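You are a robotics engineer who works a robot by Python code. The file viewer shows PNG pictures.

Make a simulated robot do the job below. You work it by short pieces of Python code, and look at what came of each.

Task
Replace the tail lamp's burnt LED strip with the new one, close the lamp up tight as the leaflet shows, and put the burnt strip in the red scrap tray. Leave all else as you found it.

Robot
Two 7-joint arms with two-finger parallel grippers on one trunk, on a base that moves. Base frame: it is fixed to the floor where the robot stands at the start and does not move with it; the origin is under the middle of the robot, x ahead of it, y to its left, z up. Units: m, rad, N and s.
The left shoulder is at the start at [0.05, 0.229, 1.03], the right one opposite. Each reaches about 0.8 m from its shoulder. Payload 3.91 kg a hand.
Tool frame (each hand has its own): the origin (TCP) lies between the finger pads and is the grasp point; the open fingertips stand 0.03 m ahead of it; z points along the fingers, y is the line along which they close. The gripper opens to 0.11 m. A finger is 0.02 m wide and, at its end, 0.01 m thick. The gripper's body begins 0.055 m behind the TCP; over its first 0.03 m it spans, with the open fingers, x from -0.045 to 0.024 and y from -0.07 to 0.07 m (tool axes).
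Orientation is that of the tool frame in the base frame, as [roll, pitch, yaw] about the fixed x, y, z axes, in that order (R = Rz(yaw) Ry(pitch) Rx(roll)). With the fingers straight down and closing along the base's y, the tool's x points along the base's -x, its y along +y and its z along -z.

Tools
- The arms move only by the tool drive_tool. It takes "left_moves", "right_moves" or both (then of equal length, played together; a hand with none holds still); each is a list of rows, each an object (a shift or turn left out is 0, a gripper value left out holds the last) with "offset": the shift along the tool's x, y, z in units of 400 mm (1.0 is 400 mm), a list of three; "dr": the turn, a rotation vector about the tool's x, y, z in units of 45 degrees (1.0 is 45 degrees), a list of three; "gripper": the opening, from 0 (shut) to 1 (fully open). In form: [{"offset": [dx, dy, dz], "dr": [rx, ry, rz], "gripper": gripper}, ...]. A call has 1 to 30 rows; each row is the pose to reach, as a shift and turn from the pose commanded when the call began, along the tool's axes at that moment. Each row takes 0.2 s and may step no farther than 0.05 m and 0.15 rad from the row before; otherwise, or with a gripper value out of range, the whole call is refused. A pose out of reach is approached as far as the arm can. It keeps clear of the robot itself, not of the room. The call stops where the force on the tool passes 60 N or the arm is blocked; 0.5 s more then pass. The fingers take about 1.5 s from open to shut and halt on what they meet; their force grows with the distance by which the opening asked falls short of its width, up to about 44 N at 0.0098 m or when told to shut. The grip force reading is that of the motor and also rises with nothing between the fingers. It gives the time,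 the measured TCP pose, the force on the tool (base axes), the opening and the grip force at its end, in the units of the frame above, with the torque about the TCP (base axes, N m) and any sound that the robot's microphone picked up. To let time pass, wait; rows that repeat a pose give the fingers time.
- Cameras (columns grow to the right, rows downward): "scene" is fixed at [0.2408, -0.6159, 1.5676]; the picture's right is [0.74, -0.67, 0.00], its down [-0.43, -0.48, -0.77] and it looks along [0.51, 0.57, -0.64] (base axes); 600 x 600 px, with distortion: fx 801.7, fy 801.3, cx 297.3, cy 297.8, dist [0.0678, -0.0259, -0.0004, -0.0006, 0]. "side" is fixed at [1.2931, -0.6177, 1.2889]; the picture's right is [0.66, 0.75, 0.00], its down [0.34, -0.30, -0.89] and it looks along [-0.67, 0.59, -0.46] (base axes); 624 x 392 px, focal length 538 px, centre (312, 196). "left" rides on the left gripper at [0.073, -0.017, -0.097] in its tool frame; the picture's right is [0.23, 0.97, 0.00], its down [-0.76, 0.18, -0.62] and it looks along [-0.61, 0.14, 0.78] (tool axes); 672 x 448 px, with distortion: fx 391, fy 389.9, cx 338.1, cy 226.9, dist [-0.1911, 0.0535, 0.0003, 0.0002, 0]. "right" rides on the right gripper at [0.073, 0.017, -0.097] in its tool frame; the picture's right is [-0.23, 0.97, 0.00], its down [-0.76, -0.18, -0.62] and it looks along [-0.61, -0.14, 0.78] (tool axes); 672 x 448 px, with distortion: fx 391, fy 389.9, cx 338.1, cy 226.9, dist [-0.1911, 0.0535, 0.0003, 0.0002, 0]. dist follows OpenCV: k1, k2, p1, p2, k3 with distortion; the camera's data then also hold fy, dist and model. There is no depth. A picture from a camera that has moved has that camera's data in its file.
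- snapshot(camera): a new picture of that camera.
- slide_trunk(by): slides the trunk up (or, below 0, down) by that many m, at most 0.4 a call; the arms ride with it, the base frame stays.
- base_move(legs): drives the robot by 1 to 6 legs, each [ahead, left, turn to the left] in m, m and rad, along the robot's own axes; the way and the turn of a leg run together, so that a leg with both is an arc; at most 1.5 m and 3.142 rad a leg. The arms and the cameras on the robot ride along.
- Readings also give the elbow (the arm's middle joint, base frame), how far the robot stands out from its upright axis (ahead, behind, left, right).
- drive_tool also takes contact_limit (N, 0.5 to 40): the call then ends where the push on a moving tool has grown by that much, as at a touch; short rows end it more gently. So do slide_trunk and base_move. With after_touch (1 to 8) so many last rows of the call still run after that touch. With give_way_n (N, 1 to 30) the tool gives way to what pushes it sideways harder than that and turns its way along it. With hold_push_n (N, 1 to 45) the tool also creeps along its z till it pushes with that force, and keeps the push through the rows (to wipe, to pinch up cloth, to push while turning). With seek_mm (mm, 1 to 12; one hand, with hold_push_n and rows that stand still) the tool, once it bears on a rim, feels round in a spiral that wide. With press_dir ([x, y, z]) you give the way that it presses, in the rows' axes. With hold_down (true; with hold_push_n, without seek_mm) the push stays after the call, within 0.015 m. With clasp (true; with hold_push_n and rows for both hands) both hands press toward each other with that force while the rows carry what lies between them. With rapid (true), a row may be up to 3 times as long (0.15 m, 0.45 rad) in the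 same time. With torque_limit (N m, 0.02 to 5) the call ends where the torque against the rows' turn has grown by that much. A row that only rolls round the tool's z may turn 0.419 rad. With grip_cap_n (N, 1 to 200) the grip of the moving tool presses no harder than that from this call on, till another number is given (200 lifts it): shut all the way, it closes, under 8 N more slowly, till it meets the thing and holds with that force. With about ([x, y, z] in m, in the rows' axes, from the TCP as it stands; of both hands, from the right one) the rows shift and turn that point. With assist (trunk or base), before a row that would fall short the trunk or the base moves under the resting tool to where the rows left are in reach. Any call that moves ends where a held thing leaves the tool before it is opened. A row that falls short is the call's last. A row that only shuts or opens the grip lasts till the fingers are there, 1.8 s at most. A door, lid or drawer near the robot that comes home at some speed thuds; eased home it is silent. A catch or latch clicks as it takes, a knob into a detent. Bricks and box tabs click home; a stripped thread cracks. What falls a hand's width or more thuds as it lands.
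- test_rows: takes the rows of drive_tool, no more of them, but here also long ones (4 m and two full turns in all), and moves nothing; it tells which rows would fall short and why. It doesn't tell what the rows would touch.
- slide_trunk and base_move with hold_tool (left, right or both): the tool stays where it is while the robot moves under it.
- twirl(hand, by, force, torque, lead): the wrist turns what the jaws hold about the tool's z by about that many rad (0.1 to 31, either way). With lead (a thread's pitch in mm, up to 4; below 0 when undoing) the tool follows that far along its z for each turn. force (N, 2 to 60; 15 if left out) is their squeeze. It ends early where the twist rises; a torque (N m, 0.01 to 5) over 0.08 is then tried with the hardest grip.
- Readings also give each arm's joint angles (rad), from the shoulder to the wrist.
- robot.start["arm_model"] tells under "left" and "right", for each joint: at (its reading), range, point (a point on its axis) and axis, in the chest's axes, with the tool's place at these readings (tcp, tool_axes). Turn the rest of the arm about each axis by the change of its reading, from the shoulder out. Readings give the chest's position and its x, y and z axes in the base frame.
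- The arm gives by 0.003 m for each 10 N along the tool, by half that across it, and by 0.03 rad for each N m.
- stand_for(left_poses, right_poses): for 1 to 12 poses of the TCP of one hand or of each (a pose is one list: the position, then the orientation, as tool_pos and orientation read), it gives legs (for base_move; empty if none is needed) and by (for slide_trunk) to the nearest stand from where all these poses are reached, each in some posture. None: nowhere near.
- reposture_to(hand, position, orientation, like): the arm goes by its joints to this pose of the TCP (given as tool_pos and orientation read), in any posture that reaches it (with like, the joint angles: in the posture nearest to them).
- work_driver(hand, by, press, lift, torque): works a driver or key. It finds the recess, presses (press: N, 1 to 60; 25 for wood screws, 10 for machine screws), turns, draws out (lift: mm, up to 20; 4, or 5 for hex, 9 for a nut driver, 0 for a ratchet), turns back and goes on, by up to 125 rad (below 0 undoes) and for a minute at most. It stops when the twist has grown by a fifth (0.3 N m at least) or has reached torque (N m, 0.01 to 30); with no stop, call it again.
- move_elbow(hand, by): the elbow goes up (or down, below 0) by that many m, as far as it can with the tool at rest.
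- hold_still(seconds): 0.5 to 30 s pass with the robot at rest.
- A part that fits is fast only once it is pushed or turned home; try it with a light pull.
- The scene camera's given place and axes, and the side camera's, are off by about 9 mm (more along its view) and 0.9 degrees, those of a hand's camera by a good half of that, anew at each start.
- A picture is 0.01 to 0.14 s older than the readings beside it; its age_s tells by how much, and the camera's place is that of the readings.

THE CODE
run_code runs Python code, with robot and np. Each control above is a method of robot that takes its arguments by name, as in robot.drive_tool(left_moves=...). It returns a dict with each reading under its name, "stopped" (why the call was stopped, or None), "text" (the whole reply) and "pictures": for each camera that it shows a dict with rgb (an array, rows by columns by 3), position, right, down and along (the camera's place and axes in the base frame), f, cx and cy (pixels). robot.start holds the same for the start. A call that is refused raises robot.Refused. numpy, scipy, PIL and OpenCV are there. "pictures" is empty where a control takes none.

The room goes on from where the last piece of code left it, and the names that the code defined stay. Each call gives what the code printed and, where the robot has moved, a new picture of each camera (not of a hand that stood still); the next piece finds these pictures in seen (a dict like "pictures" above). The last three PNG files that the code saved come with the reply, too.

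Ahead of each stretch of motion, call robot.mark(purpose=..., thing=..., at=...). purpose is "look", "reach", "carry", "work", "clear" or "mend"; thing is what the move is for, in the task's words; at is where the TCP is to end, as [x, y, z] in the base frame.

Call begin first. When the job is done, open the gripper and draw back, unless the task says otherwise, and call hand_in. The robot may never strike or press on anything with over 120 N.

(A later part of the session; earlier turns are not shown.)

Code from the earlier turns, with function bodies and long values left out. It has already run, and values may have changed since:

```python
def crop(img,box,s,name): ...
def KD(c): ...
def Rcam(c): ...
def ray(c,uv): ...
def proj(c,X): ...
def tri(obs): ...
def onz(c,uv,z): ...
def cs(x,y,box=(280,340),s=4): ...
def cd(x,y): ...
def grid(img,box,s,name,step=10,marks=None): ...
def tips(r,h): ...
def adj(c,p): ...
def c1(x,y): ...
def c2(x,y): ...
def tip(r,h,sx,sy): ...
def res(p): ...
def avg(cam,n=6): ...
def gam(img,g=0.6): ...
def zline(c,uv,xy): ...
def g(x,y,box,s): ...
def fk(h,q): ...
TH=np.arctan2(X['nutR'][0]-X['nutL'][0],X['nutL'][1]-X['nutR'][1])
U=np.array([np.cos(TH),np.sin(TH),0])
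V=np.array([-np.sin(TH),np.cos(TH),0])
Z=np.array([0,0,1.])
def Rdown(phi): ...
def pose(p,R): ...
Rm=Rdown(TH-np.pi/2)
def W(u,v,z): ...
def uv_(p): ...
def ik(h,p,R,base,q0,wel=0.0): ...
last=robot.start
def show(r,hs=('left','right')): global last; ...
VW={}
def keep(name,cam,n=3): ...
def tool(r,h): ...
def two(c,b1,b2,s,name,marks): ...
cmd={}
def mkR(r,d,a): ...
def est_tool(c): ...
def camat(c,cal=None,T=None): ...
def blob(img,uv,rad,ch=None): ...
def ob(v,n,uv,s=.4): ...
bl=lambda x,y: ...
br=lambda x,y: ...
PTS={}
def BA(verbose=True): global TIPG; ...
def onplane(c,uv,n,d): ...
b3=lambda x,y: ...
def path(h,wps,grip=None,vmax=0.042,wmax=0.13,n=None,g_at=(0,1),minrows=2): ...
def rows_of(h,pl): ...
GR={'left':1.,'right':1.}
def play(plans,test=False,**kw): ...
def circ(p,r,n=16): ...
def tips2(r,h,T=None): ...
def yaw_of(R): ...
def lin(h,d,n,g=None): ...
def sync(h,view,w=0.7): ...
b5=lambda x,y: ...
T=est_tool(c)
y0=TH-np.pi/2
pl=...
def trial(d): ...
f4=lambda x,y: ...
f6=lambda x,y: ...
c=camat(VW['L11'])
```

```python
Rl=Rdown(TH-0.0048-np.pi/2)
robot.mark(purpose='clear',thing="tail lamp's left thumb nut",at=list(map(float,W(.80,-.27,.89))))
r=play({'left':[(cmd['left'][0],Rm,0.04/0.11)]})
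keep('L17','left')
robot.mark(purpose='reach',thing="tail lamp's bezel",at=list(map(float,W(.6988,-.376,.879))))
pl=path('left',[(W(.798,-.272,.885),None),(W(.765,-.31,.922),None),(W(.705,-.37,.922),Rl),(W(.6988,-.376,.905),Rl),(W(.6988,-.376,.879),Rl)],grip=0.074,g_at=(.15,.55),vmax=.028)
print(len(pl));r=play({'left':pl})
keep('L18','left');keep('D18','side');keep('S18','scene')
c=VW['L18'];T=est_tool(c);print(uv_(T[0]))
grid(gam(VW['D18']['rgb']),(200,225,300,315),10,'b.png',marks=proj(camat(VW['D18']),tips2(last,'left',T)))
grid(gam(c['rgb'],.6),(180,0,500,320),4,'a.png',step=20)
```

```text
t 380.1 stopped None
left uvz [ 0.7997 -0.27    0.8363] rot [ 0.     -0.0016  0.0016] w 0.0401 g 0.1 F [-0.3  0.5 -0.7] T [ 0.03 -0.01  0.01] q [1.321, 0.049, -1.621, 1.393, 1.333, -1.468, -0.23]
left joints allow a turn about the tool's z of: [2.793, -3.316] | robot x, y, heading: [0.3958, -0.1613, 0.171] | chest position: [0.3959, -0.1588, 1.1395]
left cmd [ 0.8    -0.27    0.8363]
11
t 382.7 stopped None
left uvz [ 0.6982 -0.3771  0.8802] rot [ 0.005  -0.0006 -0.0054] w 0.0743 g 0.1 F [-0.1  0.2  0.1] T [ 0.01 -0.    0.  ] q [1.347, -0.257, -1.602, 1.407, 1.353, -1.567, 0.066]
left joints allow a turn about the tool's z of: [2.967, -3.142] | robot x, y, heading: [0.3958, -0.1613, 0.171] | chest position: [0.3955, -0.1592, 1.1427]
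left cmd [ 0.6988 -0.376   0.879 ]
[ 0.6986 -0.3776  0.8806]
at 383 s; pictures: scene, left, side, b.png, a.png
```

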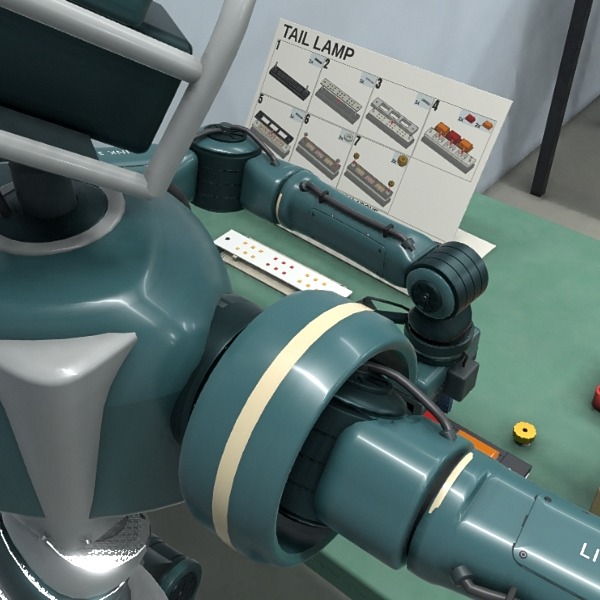

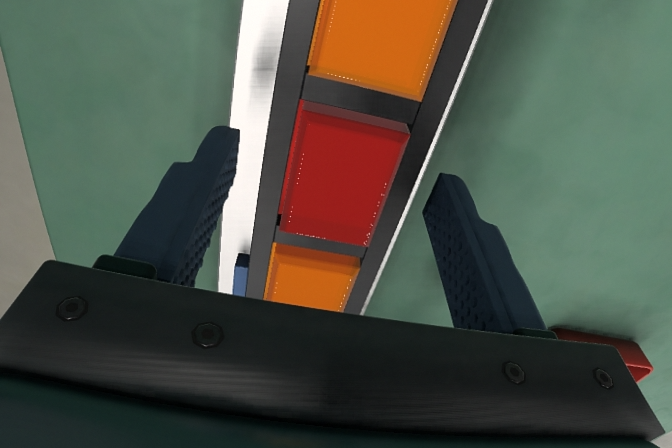

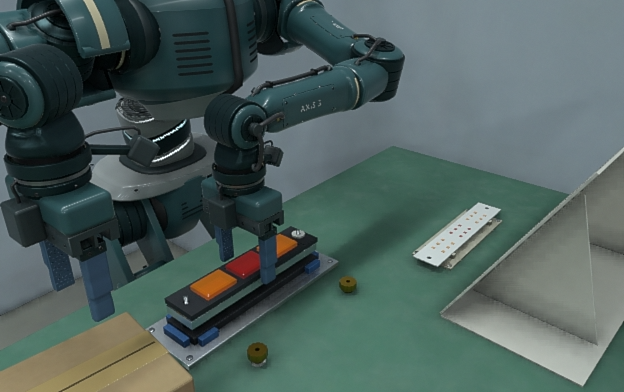

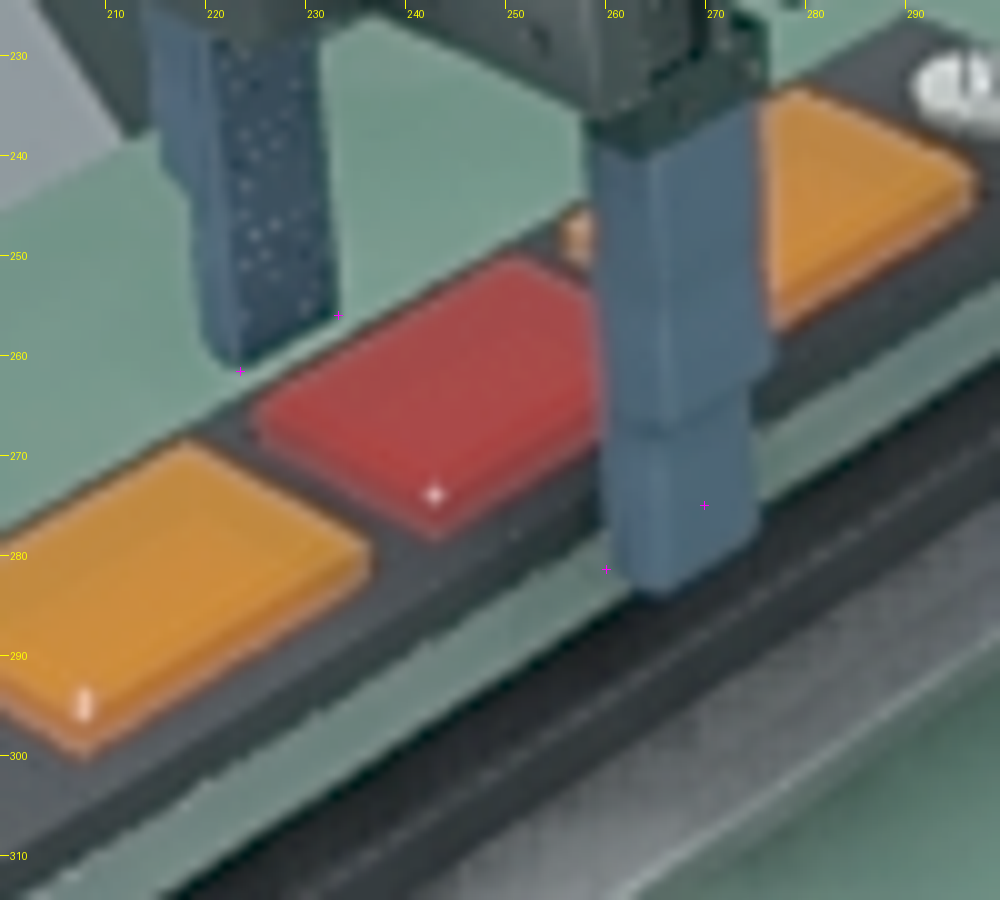

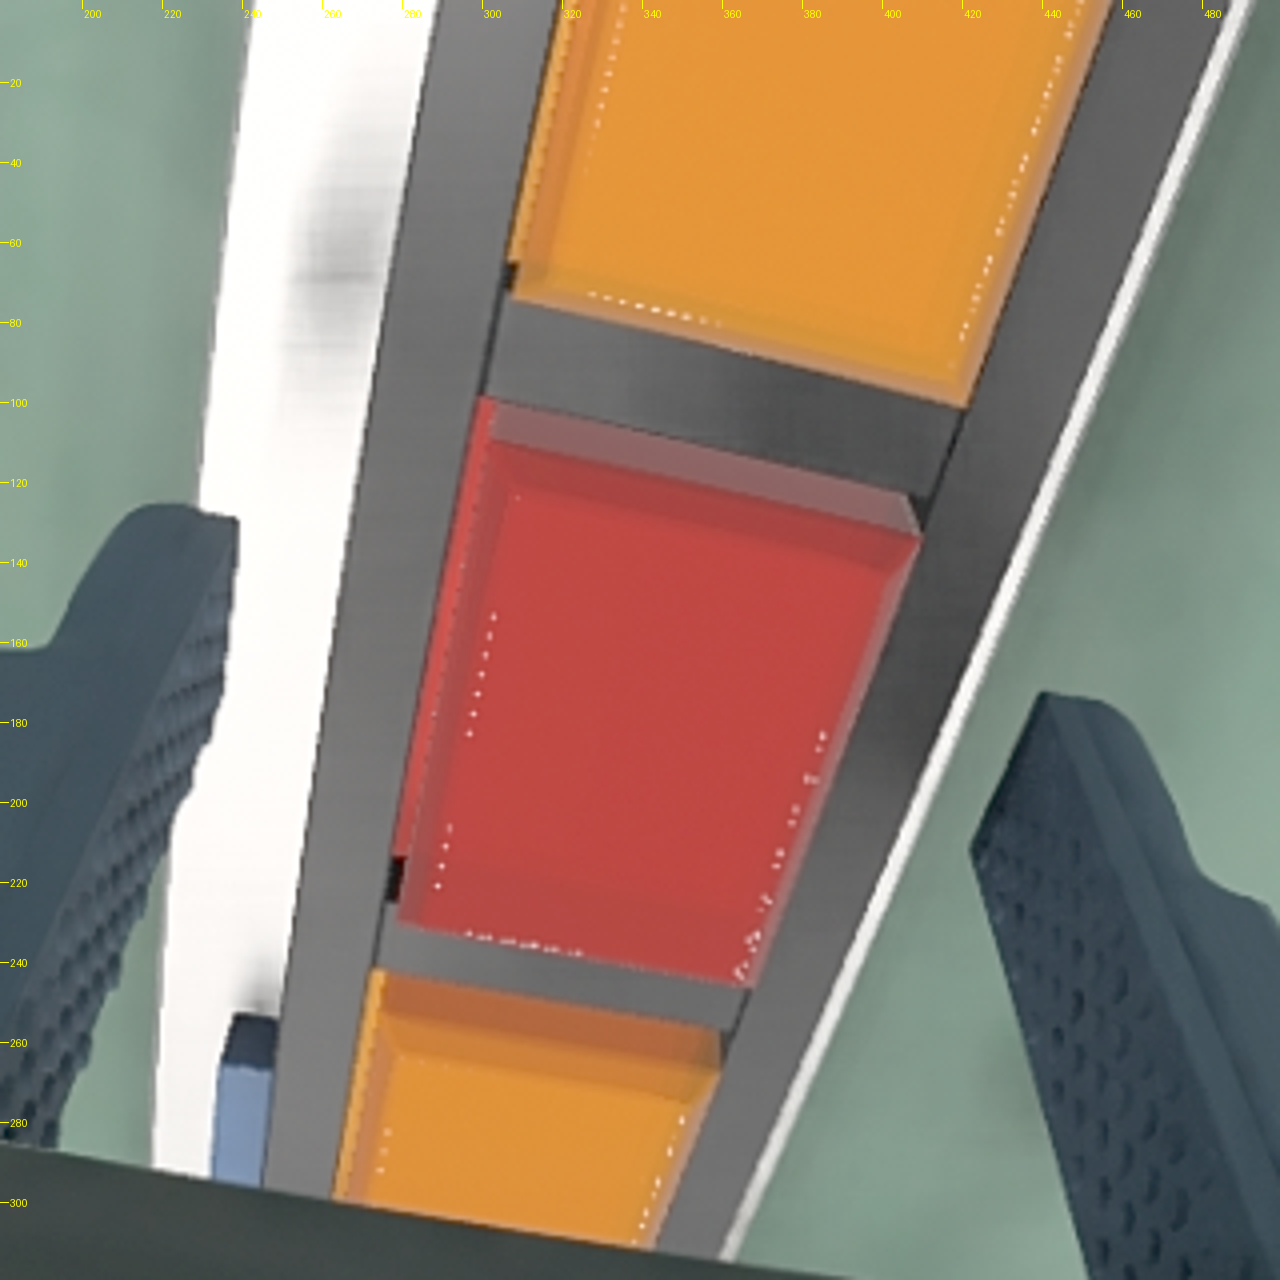

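```python
def intool(c,uv,z):
    T=c.get('Tf') or est_tool(c);return T[1].T@(onz(camat(c),uv,z)-T[0])
c=VW['L18'];f4=lambda x,y:cs(x,y,(180,0),4)
for uv in[(441,0),(358,480),(283,960),(1228,0),(1000,560),(720,1245)]: print(intool(c,f4(*uv),.855),uv_(onz(camat(c),f4(*uv),.855)))
for uv in[(480,395),(925,497),(386,902)]: print('window',uv_(onz(camat(c),f4(*uv),.855)))
```

```text
[ 0.0564 -0.0271  0.0259] [ 0.6719 -0.3209  0.855 ]
[ 0.0178 -0.0273  0.0257] [ 0.6715 -0.3595  0.855 ]
[-0.0361 -0.028   0.0253] [ 0.6704 -0.4133  0.855 ]
[0.071  0.0282 0.0261] [ 0.7273 -0.3066  0.855 ]
[0.0233 0.0274 0.0258] [ 0.7262 -0.3543  0.855 ]
[-0.0693  0.0277  0.0252] [ 0.7259 -0.4469  0.855 ]
window [ 0.6801 -0.3501  0.855 ]
window [ 0.7179 -0.3504  0.855 ]
window [ 0.6799 -0.4034  0.855 ]
at 383 s; pictures: none, as the robot has not moved
```

```python
pl=lin('left',-0.0012*Z,1,0.062/0.11);pl+=[(pl[-1][0],pl[-1][1],0.0)]
r=play({'left':pl},grip_cap_n=25)
keep('L19','left');keep('D19','side');bez_cmd=cmd['left'];bez_T=est_tool(VW['L19']);print(uv_(bez_T[0]))
robot.mark(purpose='carry',thing="tail lamp's bezel",at=list(map(float,W(.6988,-.07,.831))))
r=play({'left':lin('left',0.028*Z,7)},contact_limit=6)
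keep('L20','left');keep('D20','side')
grid(gam(VW['D20']['rgb']),(140,185,345,370),6,'c.png')
```

```text
t 384.2 stopped None
left uvz [ 0.6986 -0.3763  0.8784] rot [ 0.005  -0.0006 -0.0034] w 0.055 g 26.1 F [-0.6  0.3 -0.6] T [ 0.03 -0.01  0.03] q [1.346, -0.253, -1.604, 1.408, 1.351, -1.566, 0.068]
left joints allow a turn about the tool's z of: [2.967, -3.142] | robot x, y, heading: [0.3958, -0.1613, 0.171] | chest position: [0.3955, -0.1591, 1.1427]
left cmd [ 0.6988 -0.376   0.8778]
[ 0.6986 -0.3771  0.8786]
t 386.1 stopped None
left uvz [ 0.6989 -0.3765  0.9068] rot [ 0.005  -0.0006 -0.0054] w 0.055 g 25.7 F [-0.1  0.  -0.8] T [0.   0.   0.01] q [1.421, -0.251, -1.566, 1.436, 1.421, -1.599, 0.084]
left joints allow a turn about the tool's z of: [2.967, -3.142] | robot x, y, heading: [0.3958, -0.1614, 0.171] | chest position: [0.3944, -0.1598, 1.1368]
left cmd [ 0.6988 -0.376   0.9058]
at 386 s; pictures: scene, left, side, c.png
```

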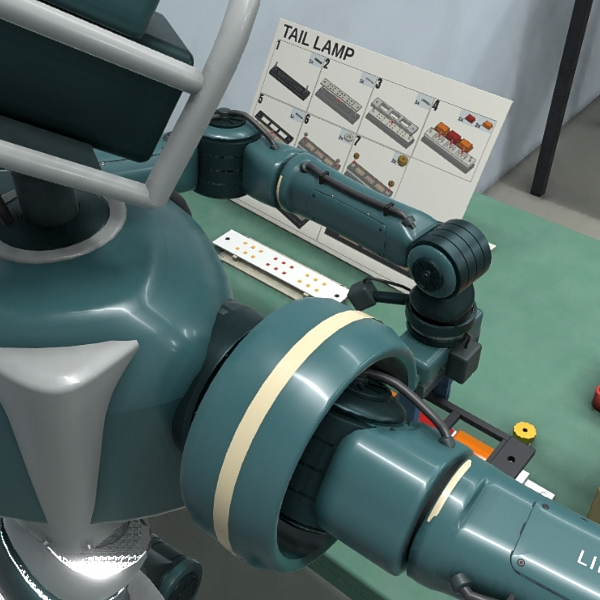

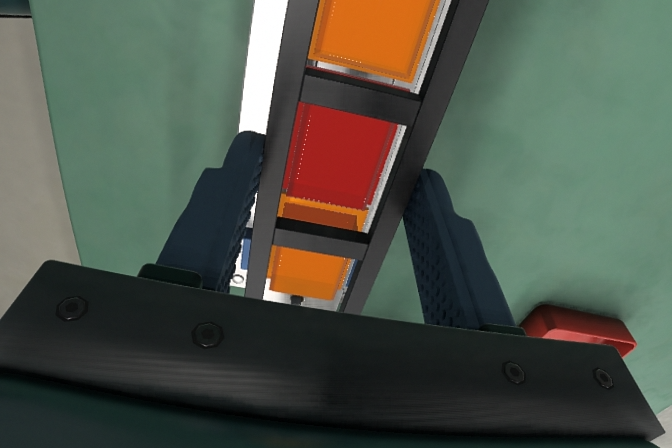

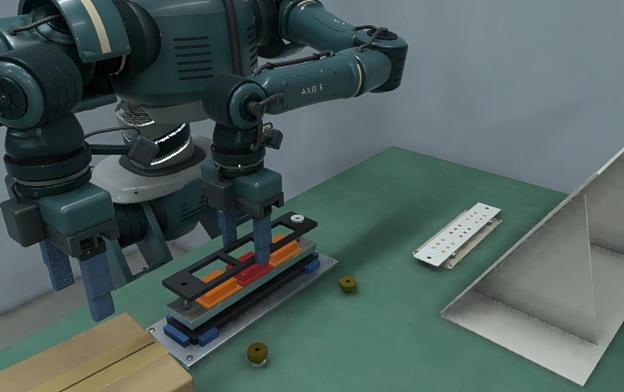

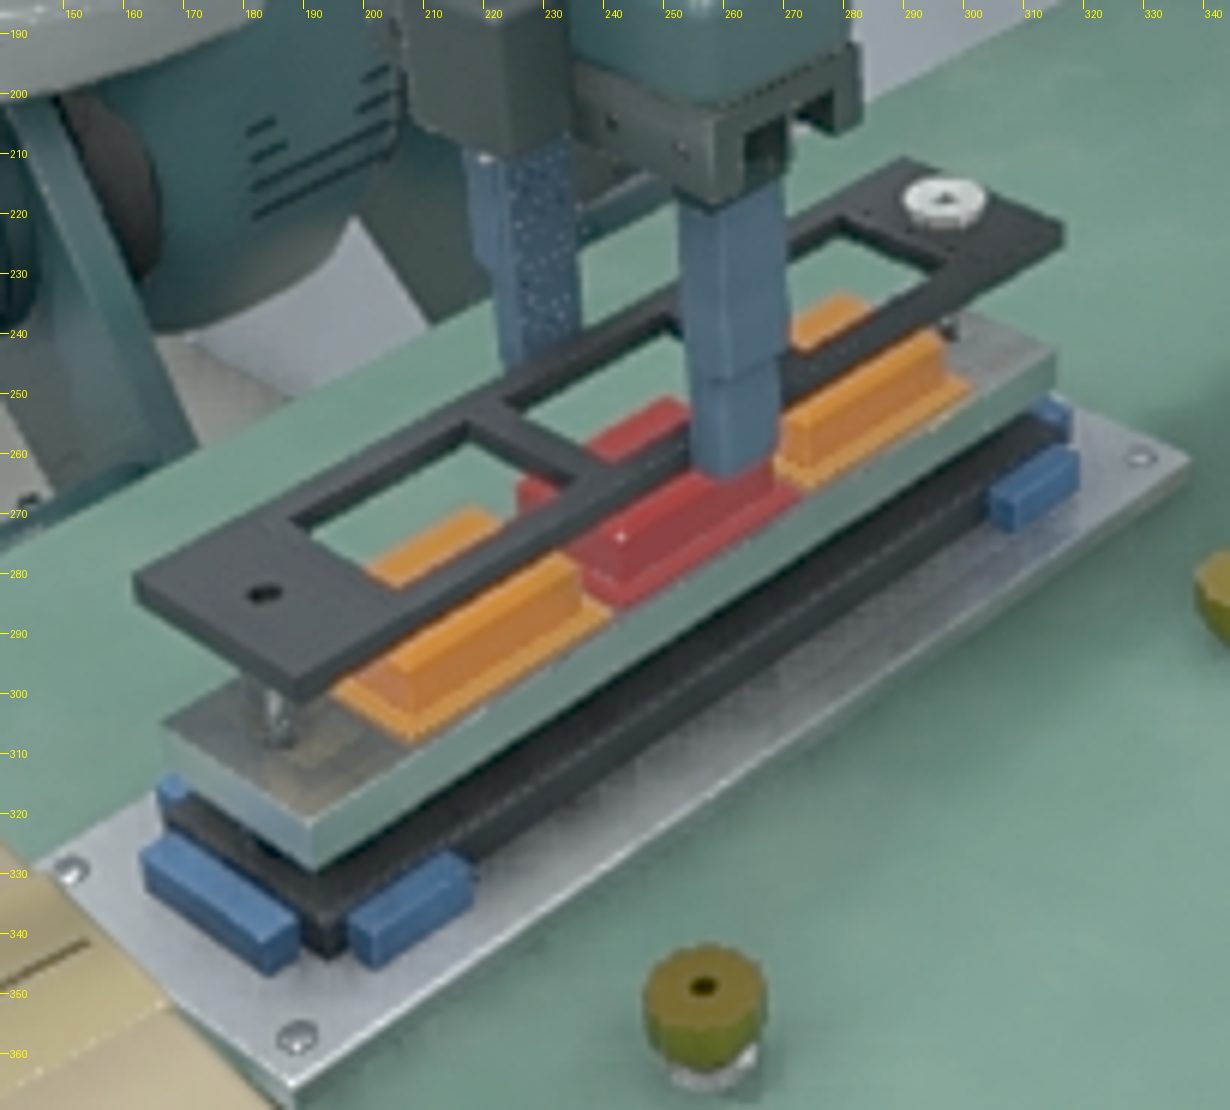

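```python
pl=path('left',[(W(.6988,-.32,.912),None),(W(.6988,-.13,.912),None),(W(.6988,-.075,.885),None),(W(.6988,-.07,.837),None)],vmax=.03)
print(len(pl));r=play({'left':pl})
r=play({'left':lin('left',-0.012*Z,7)},contact_limit=3)
keep('L21','left');keep('D21','side');keep('S21','scene')
grid(gam(VW['D21']['rgb']),(140,185,420,370),5,'c.png')
```

```text
14
t 389.3 stopped None
left uvz [ 0.6987 -0.0691  0.8381] rot [ 0.005  -0.0006 -0.0054] w 0.055 g 26.1 F [ 0.5 -0.9 -0.1] T [ 0.02 -0.01  0.08] q [1.264, 0.77, -1.653, 2.169, 1.216, -1.459, -0.171]
left joints allow a turn about the tool's z of: [2.967, -3.491] | robot x, y, heading: [0.3958, -0.1613, 0.171] | chest position: [0.3953, -0.1597, 1.1419]
left cmd [ 0.6988 -0.07    0.837 ]
STOPPED: cmd from reading
t 391.2 stopped stopped in row 7 (left hand): the force on the tool changed by as much as was asked; the commanded pose now lies on the row's line, as far along as the tool got
left uvz [ 0.7005 -0.0708  0.8308] rot [ 0.005  -0.0006 -0.0034] w 0.055 g 25.7 F [-0.1 -0.2  0.7] T [ 0.01 -0.   -0.01] q [1.248, 0.763, -1.662, 2.155, 1.199, -1.449, -0.173]
left joints allow a turn about the tool's z of: [2.967, -3.316] | robot x, y, heading: [0.3958, -0.1614, 0.171] | chest position: [0.3953, -0.1598, 1.1419] | stopped in row 7 (left hand): the force on the tool changed by as much as was asked; the commanded pose now lies on the row's line, as far along as the tool got
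left cmd [ 0.7005 -0.0708  0.8308]
at 391 s; pictures: scene, left, side, c.png
```

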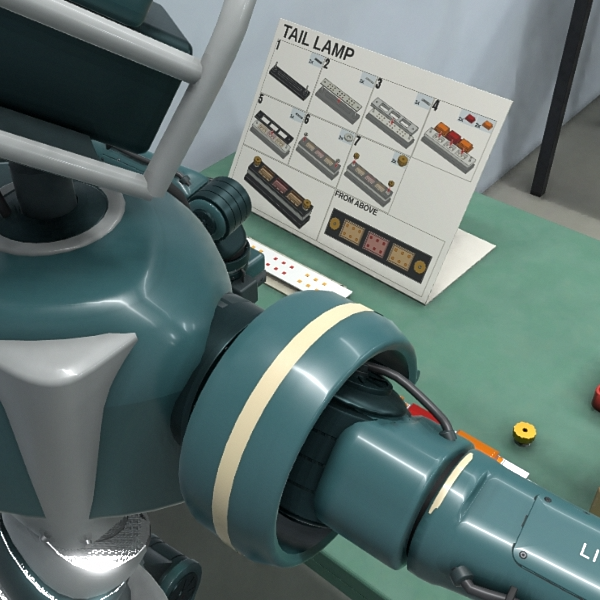

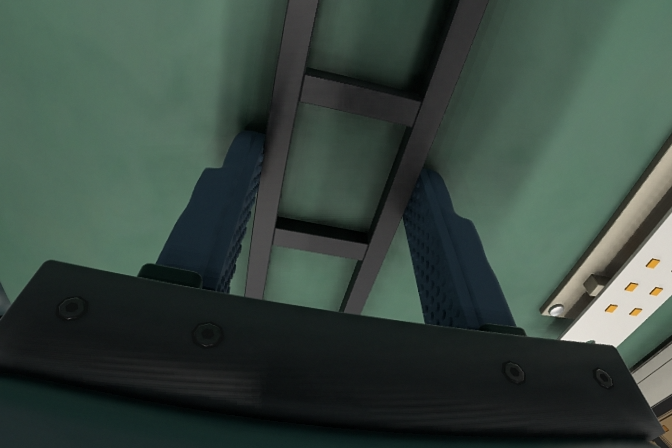

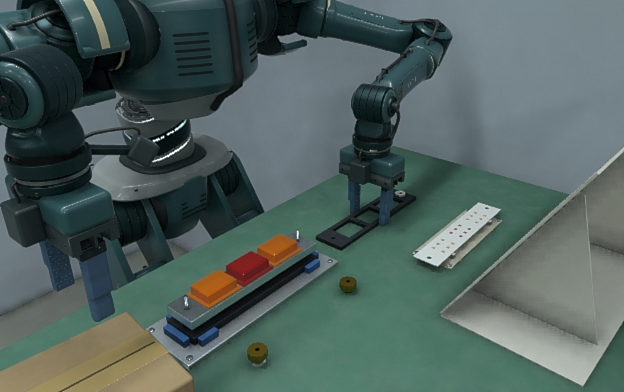

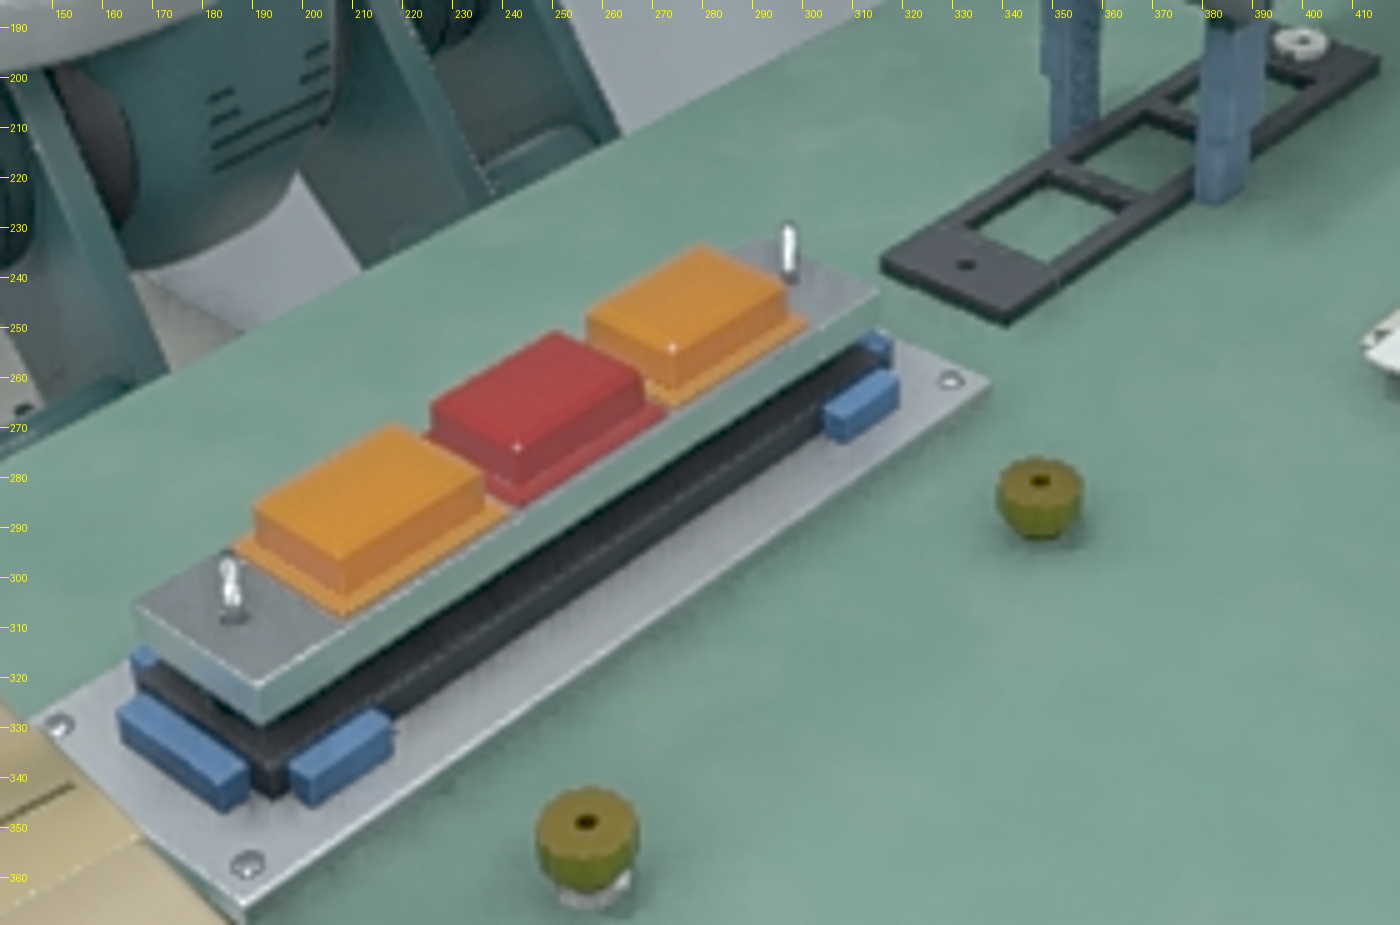

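```python
cmd['left']=(W(.6988,-.07,.8302),Rl.copy());bez_put=cmd['left']
robot.mark(purpose='clear',thing="tail lamp's bezel",at=list(map(float,W(.6988,-.075,.88))))
r=play({'left':[(cmd['left'][0],Rl,0.072/0.11)]})
keep('L22','left');keep('D22','side')
robot.mark(purpose='reach',thing="tail lamp's reflector with its lenses",at=list(map(float,W(.6983,-.376,.8655))))
pl=path('left',[(W(.6988,-.075,.875),None),(W(.6988,-.14,.915),None),(W(.6985,-.33,.915),None),(W(.6983,-.374,.90),None),(W(.6983,-.376,.8652),None)],vmax=.04)
print(len(pl));r=play({'left':pl})
keep('L23','left');keep('D23','side')
c=VW['L23'];T=est_tool(c);print(uv_(T[0]))
grid(gam(VW['D23']['rgb']),(200,225,300,315),10,'b.png',marks=proj(camat(VW['D23']),tips2(last,'left',T)))
grid(gam(c['rgb'],1),(180,0,500,320),4,'a.png',step=20)
```

```text
t 391.7 stopped None
left uvz [ 0.7005 -0.0708  0.8307] rot [ 0.005  -0.0006 -0.0034] w 0.0722 g 0.1 F [-0.2  0.   0.6] T [ 0.02 -0.    0.02] q [1.248, 0.763, -1.662, 2.155, 1.197, -1.449, -0.173]
left joints allow a turn about the tool's z of: [2.967, -3.316] | robot x, y, heading: [0.3958, -0.1613, 0.171] | chest position: [0.3953, -0.1597, 1.1419]
left cmd [ 0.6988 -0.07    0.8302]
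12
t 394.5 stopped None
left uvz [ 0.6973 -0.3741  0.8624] rot [ 0.007  -0.0016 -0.0074] w 0.0722 g 0.1 F [0.5 0.4 1. ] T [-0.03 -0.03  0.02] q [1.311, -0.246, -1.628, 1.407, 1.321, -1.543, 0.065]
left joints allow a turn about the tool's z of: [2.967, -3.142] | robot x, y, heading: [0.3958, -0.1613, 0.171] | chest position: [0.3947, -0.1581, 1.1462]
left cmd [ 0.6983 -0.376   0.8652]
[ 0.697  -0.3745  0.864 ]
at 395 s; pictures: scene, left, side, b.png, a.png
```

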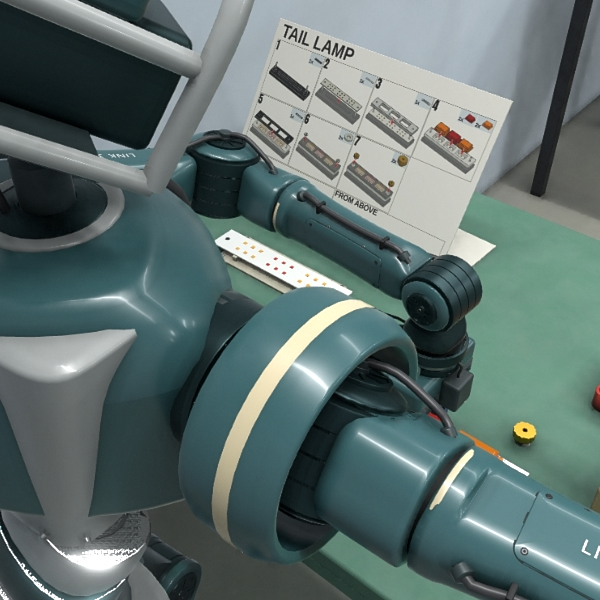

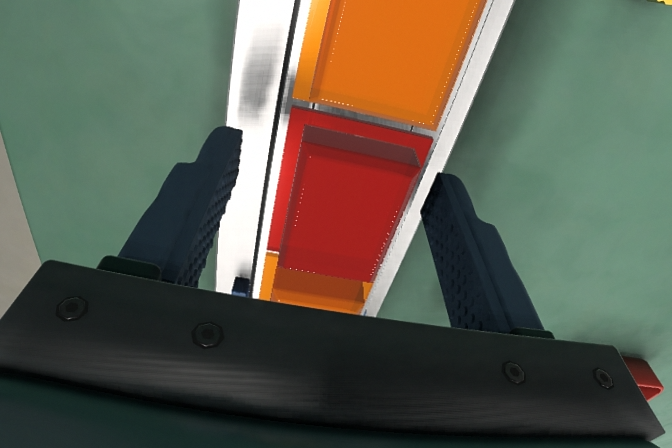

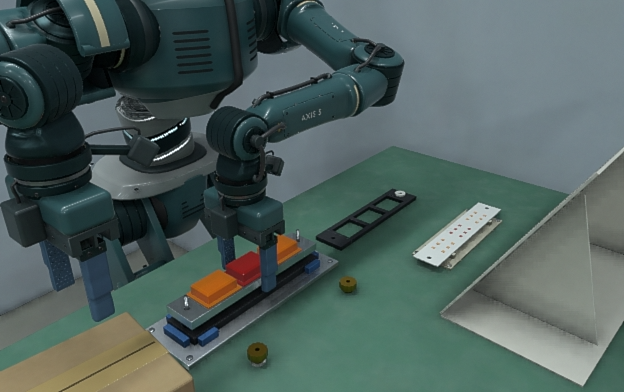

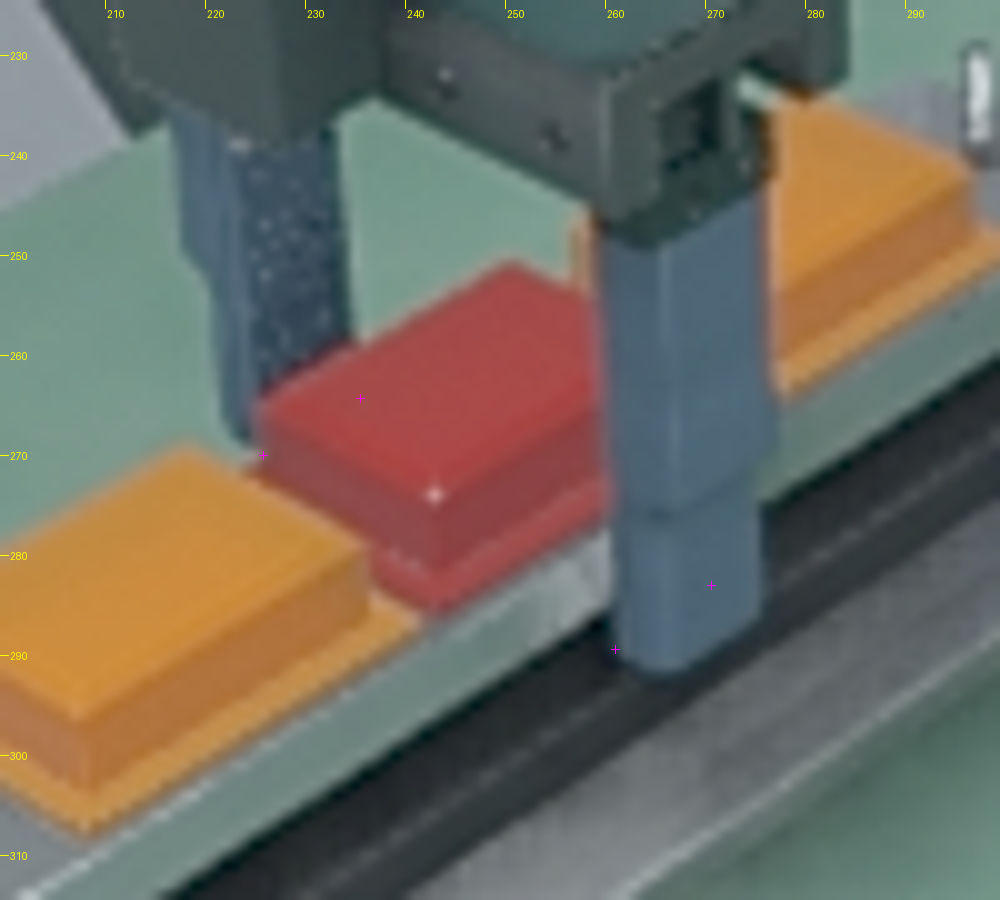

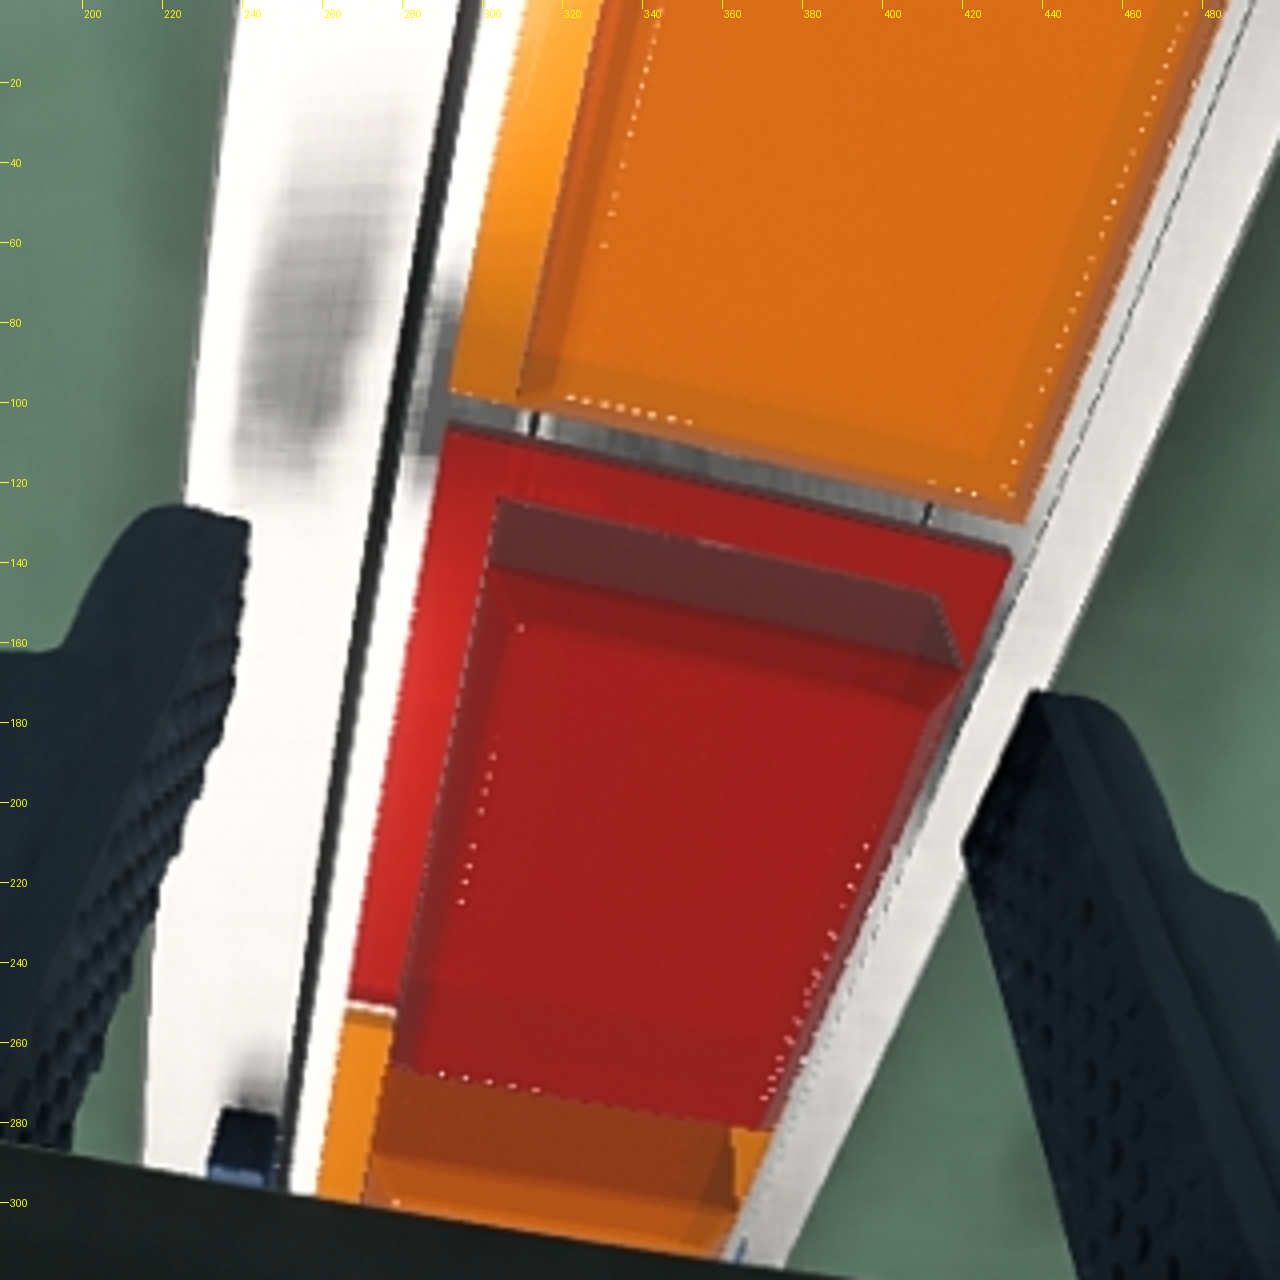

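```python
c=VW['L23']
for uv in[(483,0),(385,570),(290,1180),(1254,0),(1015,590),(735,1240)]: print(intool(c,f4(*uv),.846),uv_(onz(camat(c),f4(*uv),.846)))
for uv in[(445,432),(1014,558),(348,1000)]: print('flange',uv_(onz(camat(c),f4(*uv),.848)))
d=camat(VW['D21']);f5=lambda x,y:cs(x,y,(140,185),5)
print('stud tips',uv_(zline(d,f5(228,558),PTS['nutR'][:2])),uv_(zline(d,f5(789,222),PTS['nutL'][:2])))
```

```text
[ 0.058  -0.0237  0.0183] [ 0.6738 -0.3162  0.846 ]
[ 0.0139 -0.0234  0.018 ] [ 0.6737 -0.3603  0.846 ]
[-0.0608 -0.0238  0.0175] [ 0.6728 -0.435   0.846 ]
[0.0717 0.0272 0.0185] [ 0.7247 -0.3028  0.846 ]
[0.0242 0.0268 0.0182] [ 0.724  -0.3504  0.846 ]
[-0.0591  0.0264  0.0176] [ 0.7229 -0.4336  0.846 ]
flange [ 0.6766 -0.3469  0.848 ]
flange [ 0.7222 -0.3469  0.848 ]
flange [ 0.6763 -0.4053  0.848 ]
stud tips [ 0.6982 -0.4836  0.8633] [ 0.6995 -0.2679  0.8654]
at 395 s; pictures: none, as the robot has not moved
```

```python
pl=lin('left',0.0016*U-0.0012*V+0.0018*Z,2,0.060/0.11);pl+=[(pl[-1][0],pl[-1][1],0.0)]
r=play({'left':pl},grip_cap_n=30)
keep('L24','left');keep('D24','side');ref_cmd=cmd['left'];ref_T=est_tool(VW['L24']);print(uv_(ref_T[0]))
robot.mark(purpose='carry',thing="tail lamp's reflector with its lenses",at=list(map(float,W(.69,.13,.93))))
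r=play({'left':lin('left',0.042*Z,9)},contact_limit=8)
keep('L25','left');keep('D25','side')
grid(gam(VW['D25']['rgb']),(140,185,345,370),6,'c.png')
```

```text
t 396.2 stopped None
left uvz [ 0.6992 -0.3771  0.8672] rot [ 0.007   0.0006 -0.0074] w 0.051 g 25.7 F [-0.1 -0.3  0.3] T [0.02 0.01 0.02] q [1.316, -0.255, -1.623, 1.393, 1.326, -1.546, 0.056]
left joints allow a turn about the tool's z of: [2.967, -3.142] | robot x, y, heading: [0.3958, -0.1613, 0.171] | chest position: [0.3946, -0.1581, 1.1462]
left cmd [ 0.6999 -0.3772  0.867 ]
[ 0.7    -0.3775  0.867 ]
t 398.4 stopped None
left uvz [ 0.7005 -0.3771  0.9093] rot [ 0.005   0.0016 -0.0064] w 0.051 g 25.7 F [ 0.6 -0.2 -0.6] T [-0.   -0.01  0.01] q [1.377, -0.255, -1.546, 1.422, 1.375, -1.62, 0.07]
left joints allow a turn about the tool's z of: [2.967, -3.142] | robot x, y, heading: [0.3958, -0.1613, 0.171] | chest position: [0.3947, -0.1582, 1.1462]
left cmd [ 0.6999 -0.3772  0.909 ]
at 398 s; pictures: scene, left, side, c.png
```

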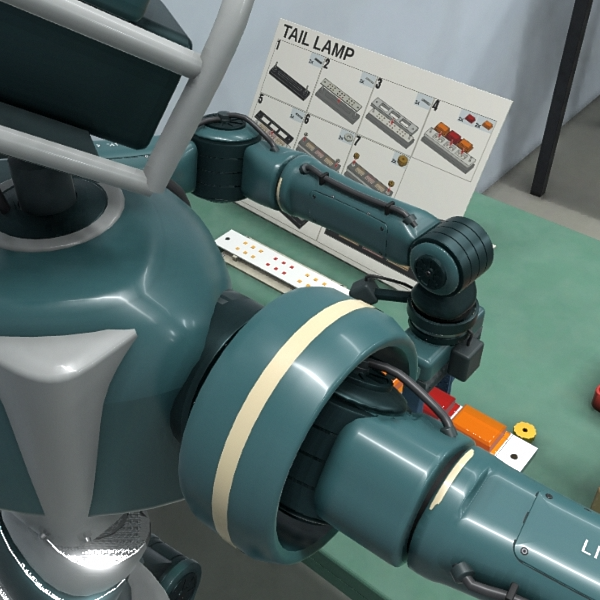

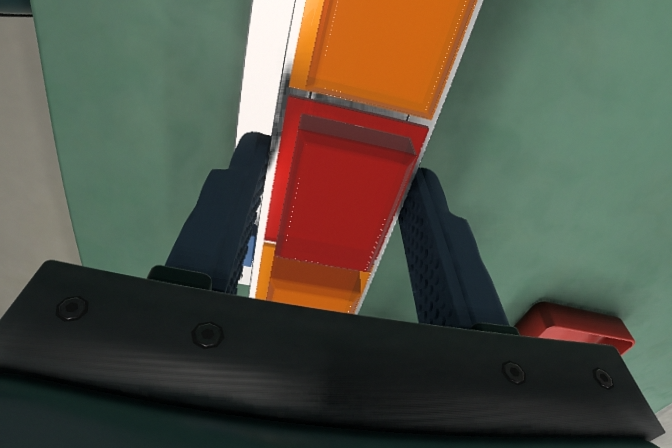

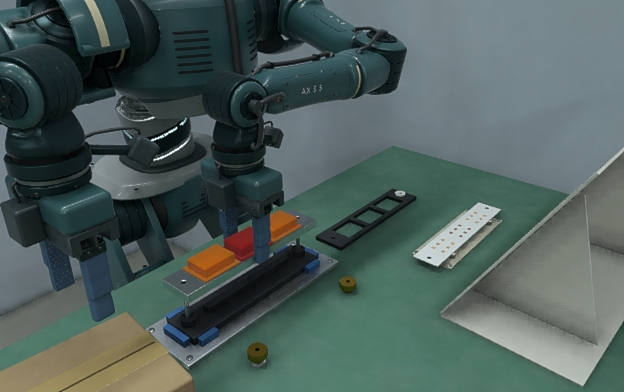

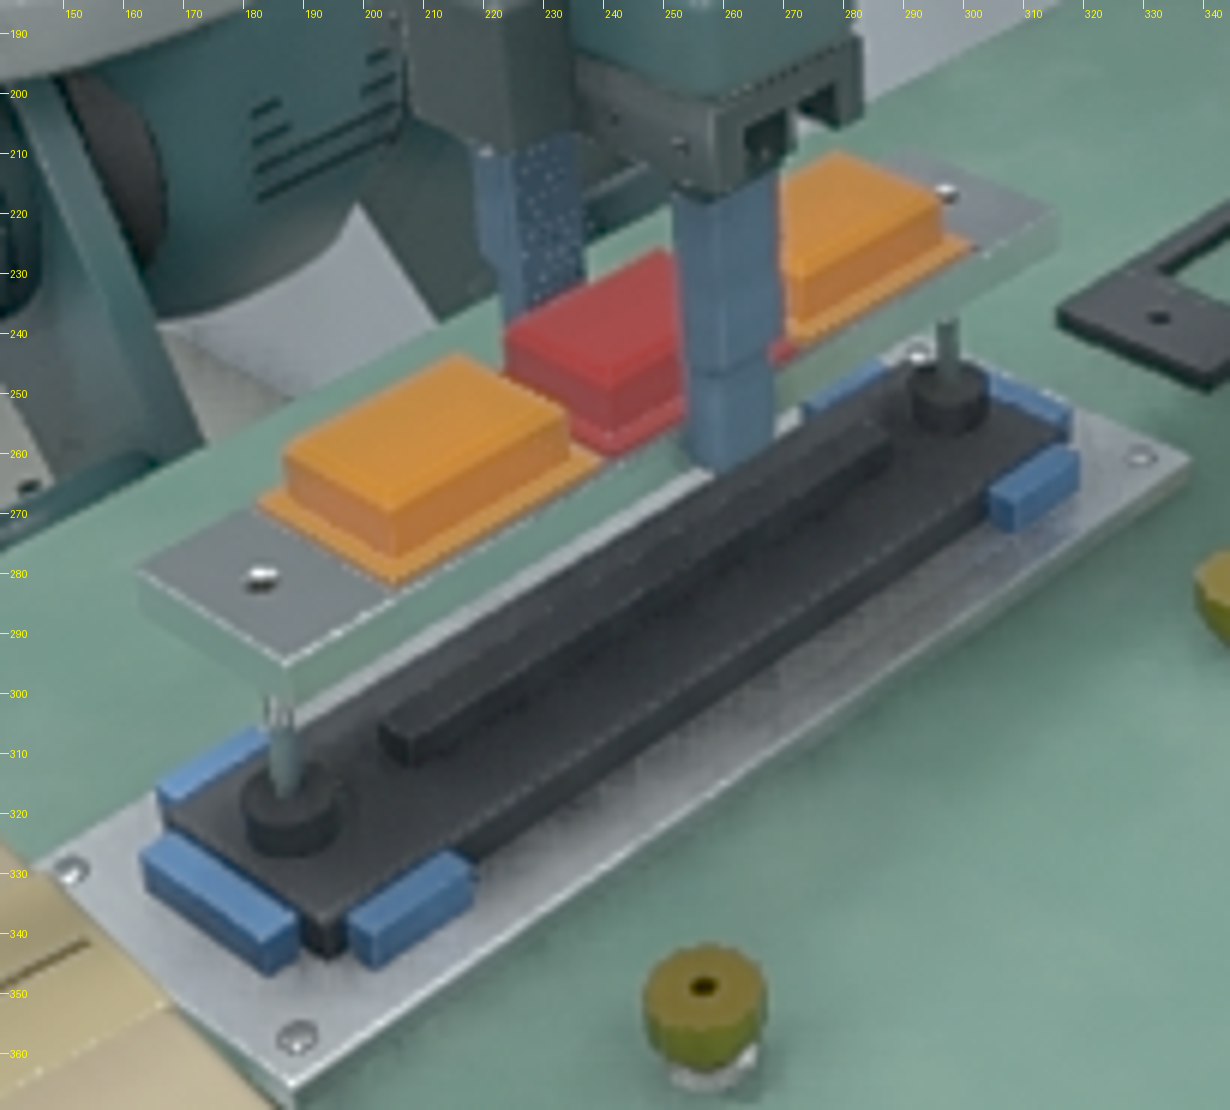

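```python
keep('S25','scene',6);keep('D25','side',6)
grid(gam(VW['D25']['rgb'],.7),(155,260,235,335),14,'a.png')
grid(gam(VW['S25']['rgb'],.8),(460,400,560,490),11,'b.png')
d=camat(VW['D25']);f6c=lambda x,y:cs(x,y,(140,185),6)
print('boss top',uv_(zline(d,f6c(286,797),PTS['nutR'][:2])))
print(last['text'])
```

```text
boss top [ 0.6976 -0.4845  0.8292]
t: 398.4
left_tool_pos: [0.7491, -0.2678, 0.9093]
left_orientation: [-3.14, -0.005, 1.715]
left_ft_force: [0.6, -0.1, -0.6]
left_wrist_torque: [0.0, -0.01, 0.01]
left_width: 0.051
left_grasp_force: 25.7
left_joint angles: [1.377, -0.255, -1.546, 1.422, 1.375, -1.62, 0.07]
left_elbow: [0.7064, 0.0268, 1.0905]
right_tool_pos: [0.8052, -0.5021, 0.9798]
right_orientation: [-3.141, 0.005, 1.722]
right_ft_force: [-0.6, 0.9, -0.6]
right_wrist_torque: [0.0, 0.0, 0.01]
right_width: 0.0659
right_grasp_force: 0.0
right_joint angles: [0.949, 1.553, -0.86, 2.072, -1.541, 1.656, -1.035]
right_elbow: [0.5603, -0.6736, 1.1422]
left joints allow a turn about the tool's z of: [2.967, -3.142]
trunk travel left (down, up): [-0.363, 0.14]
robot x, y, heading: [0.3958, -0.1613, 0.171]
stands out: [0.401, 0.295, 0.295, 0.599]
chest position: [0.3947, -0.1582, 1.1462]
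chest axes: [[0.9849, 0.1729, -0.0001], [-0.1729, 0.9849, 0.0], [0.0001, 0.0, 1.0]]
at 398 s; pictures: a.png, b.png
```

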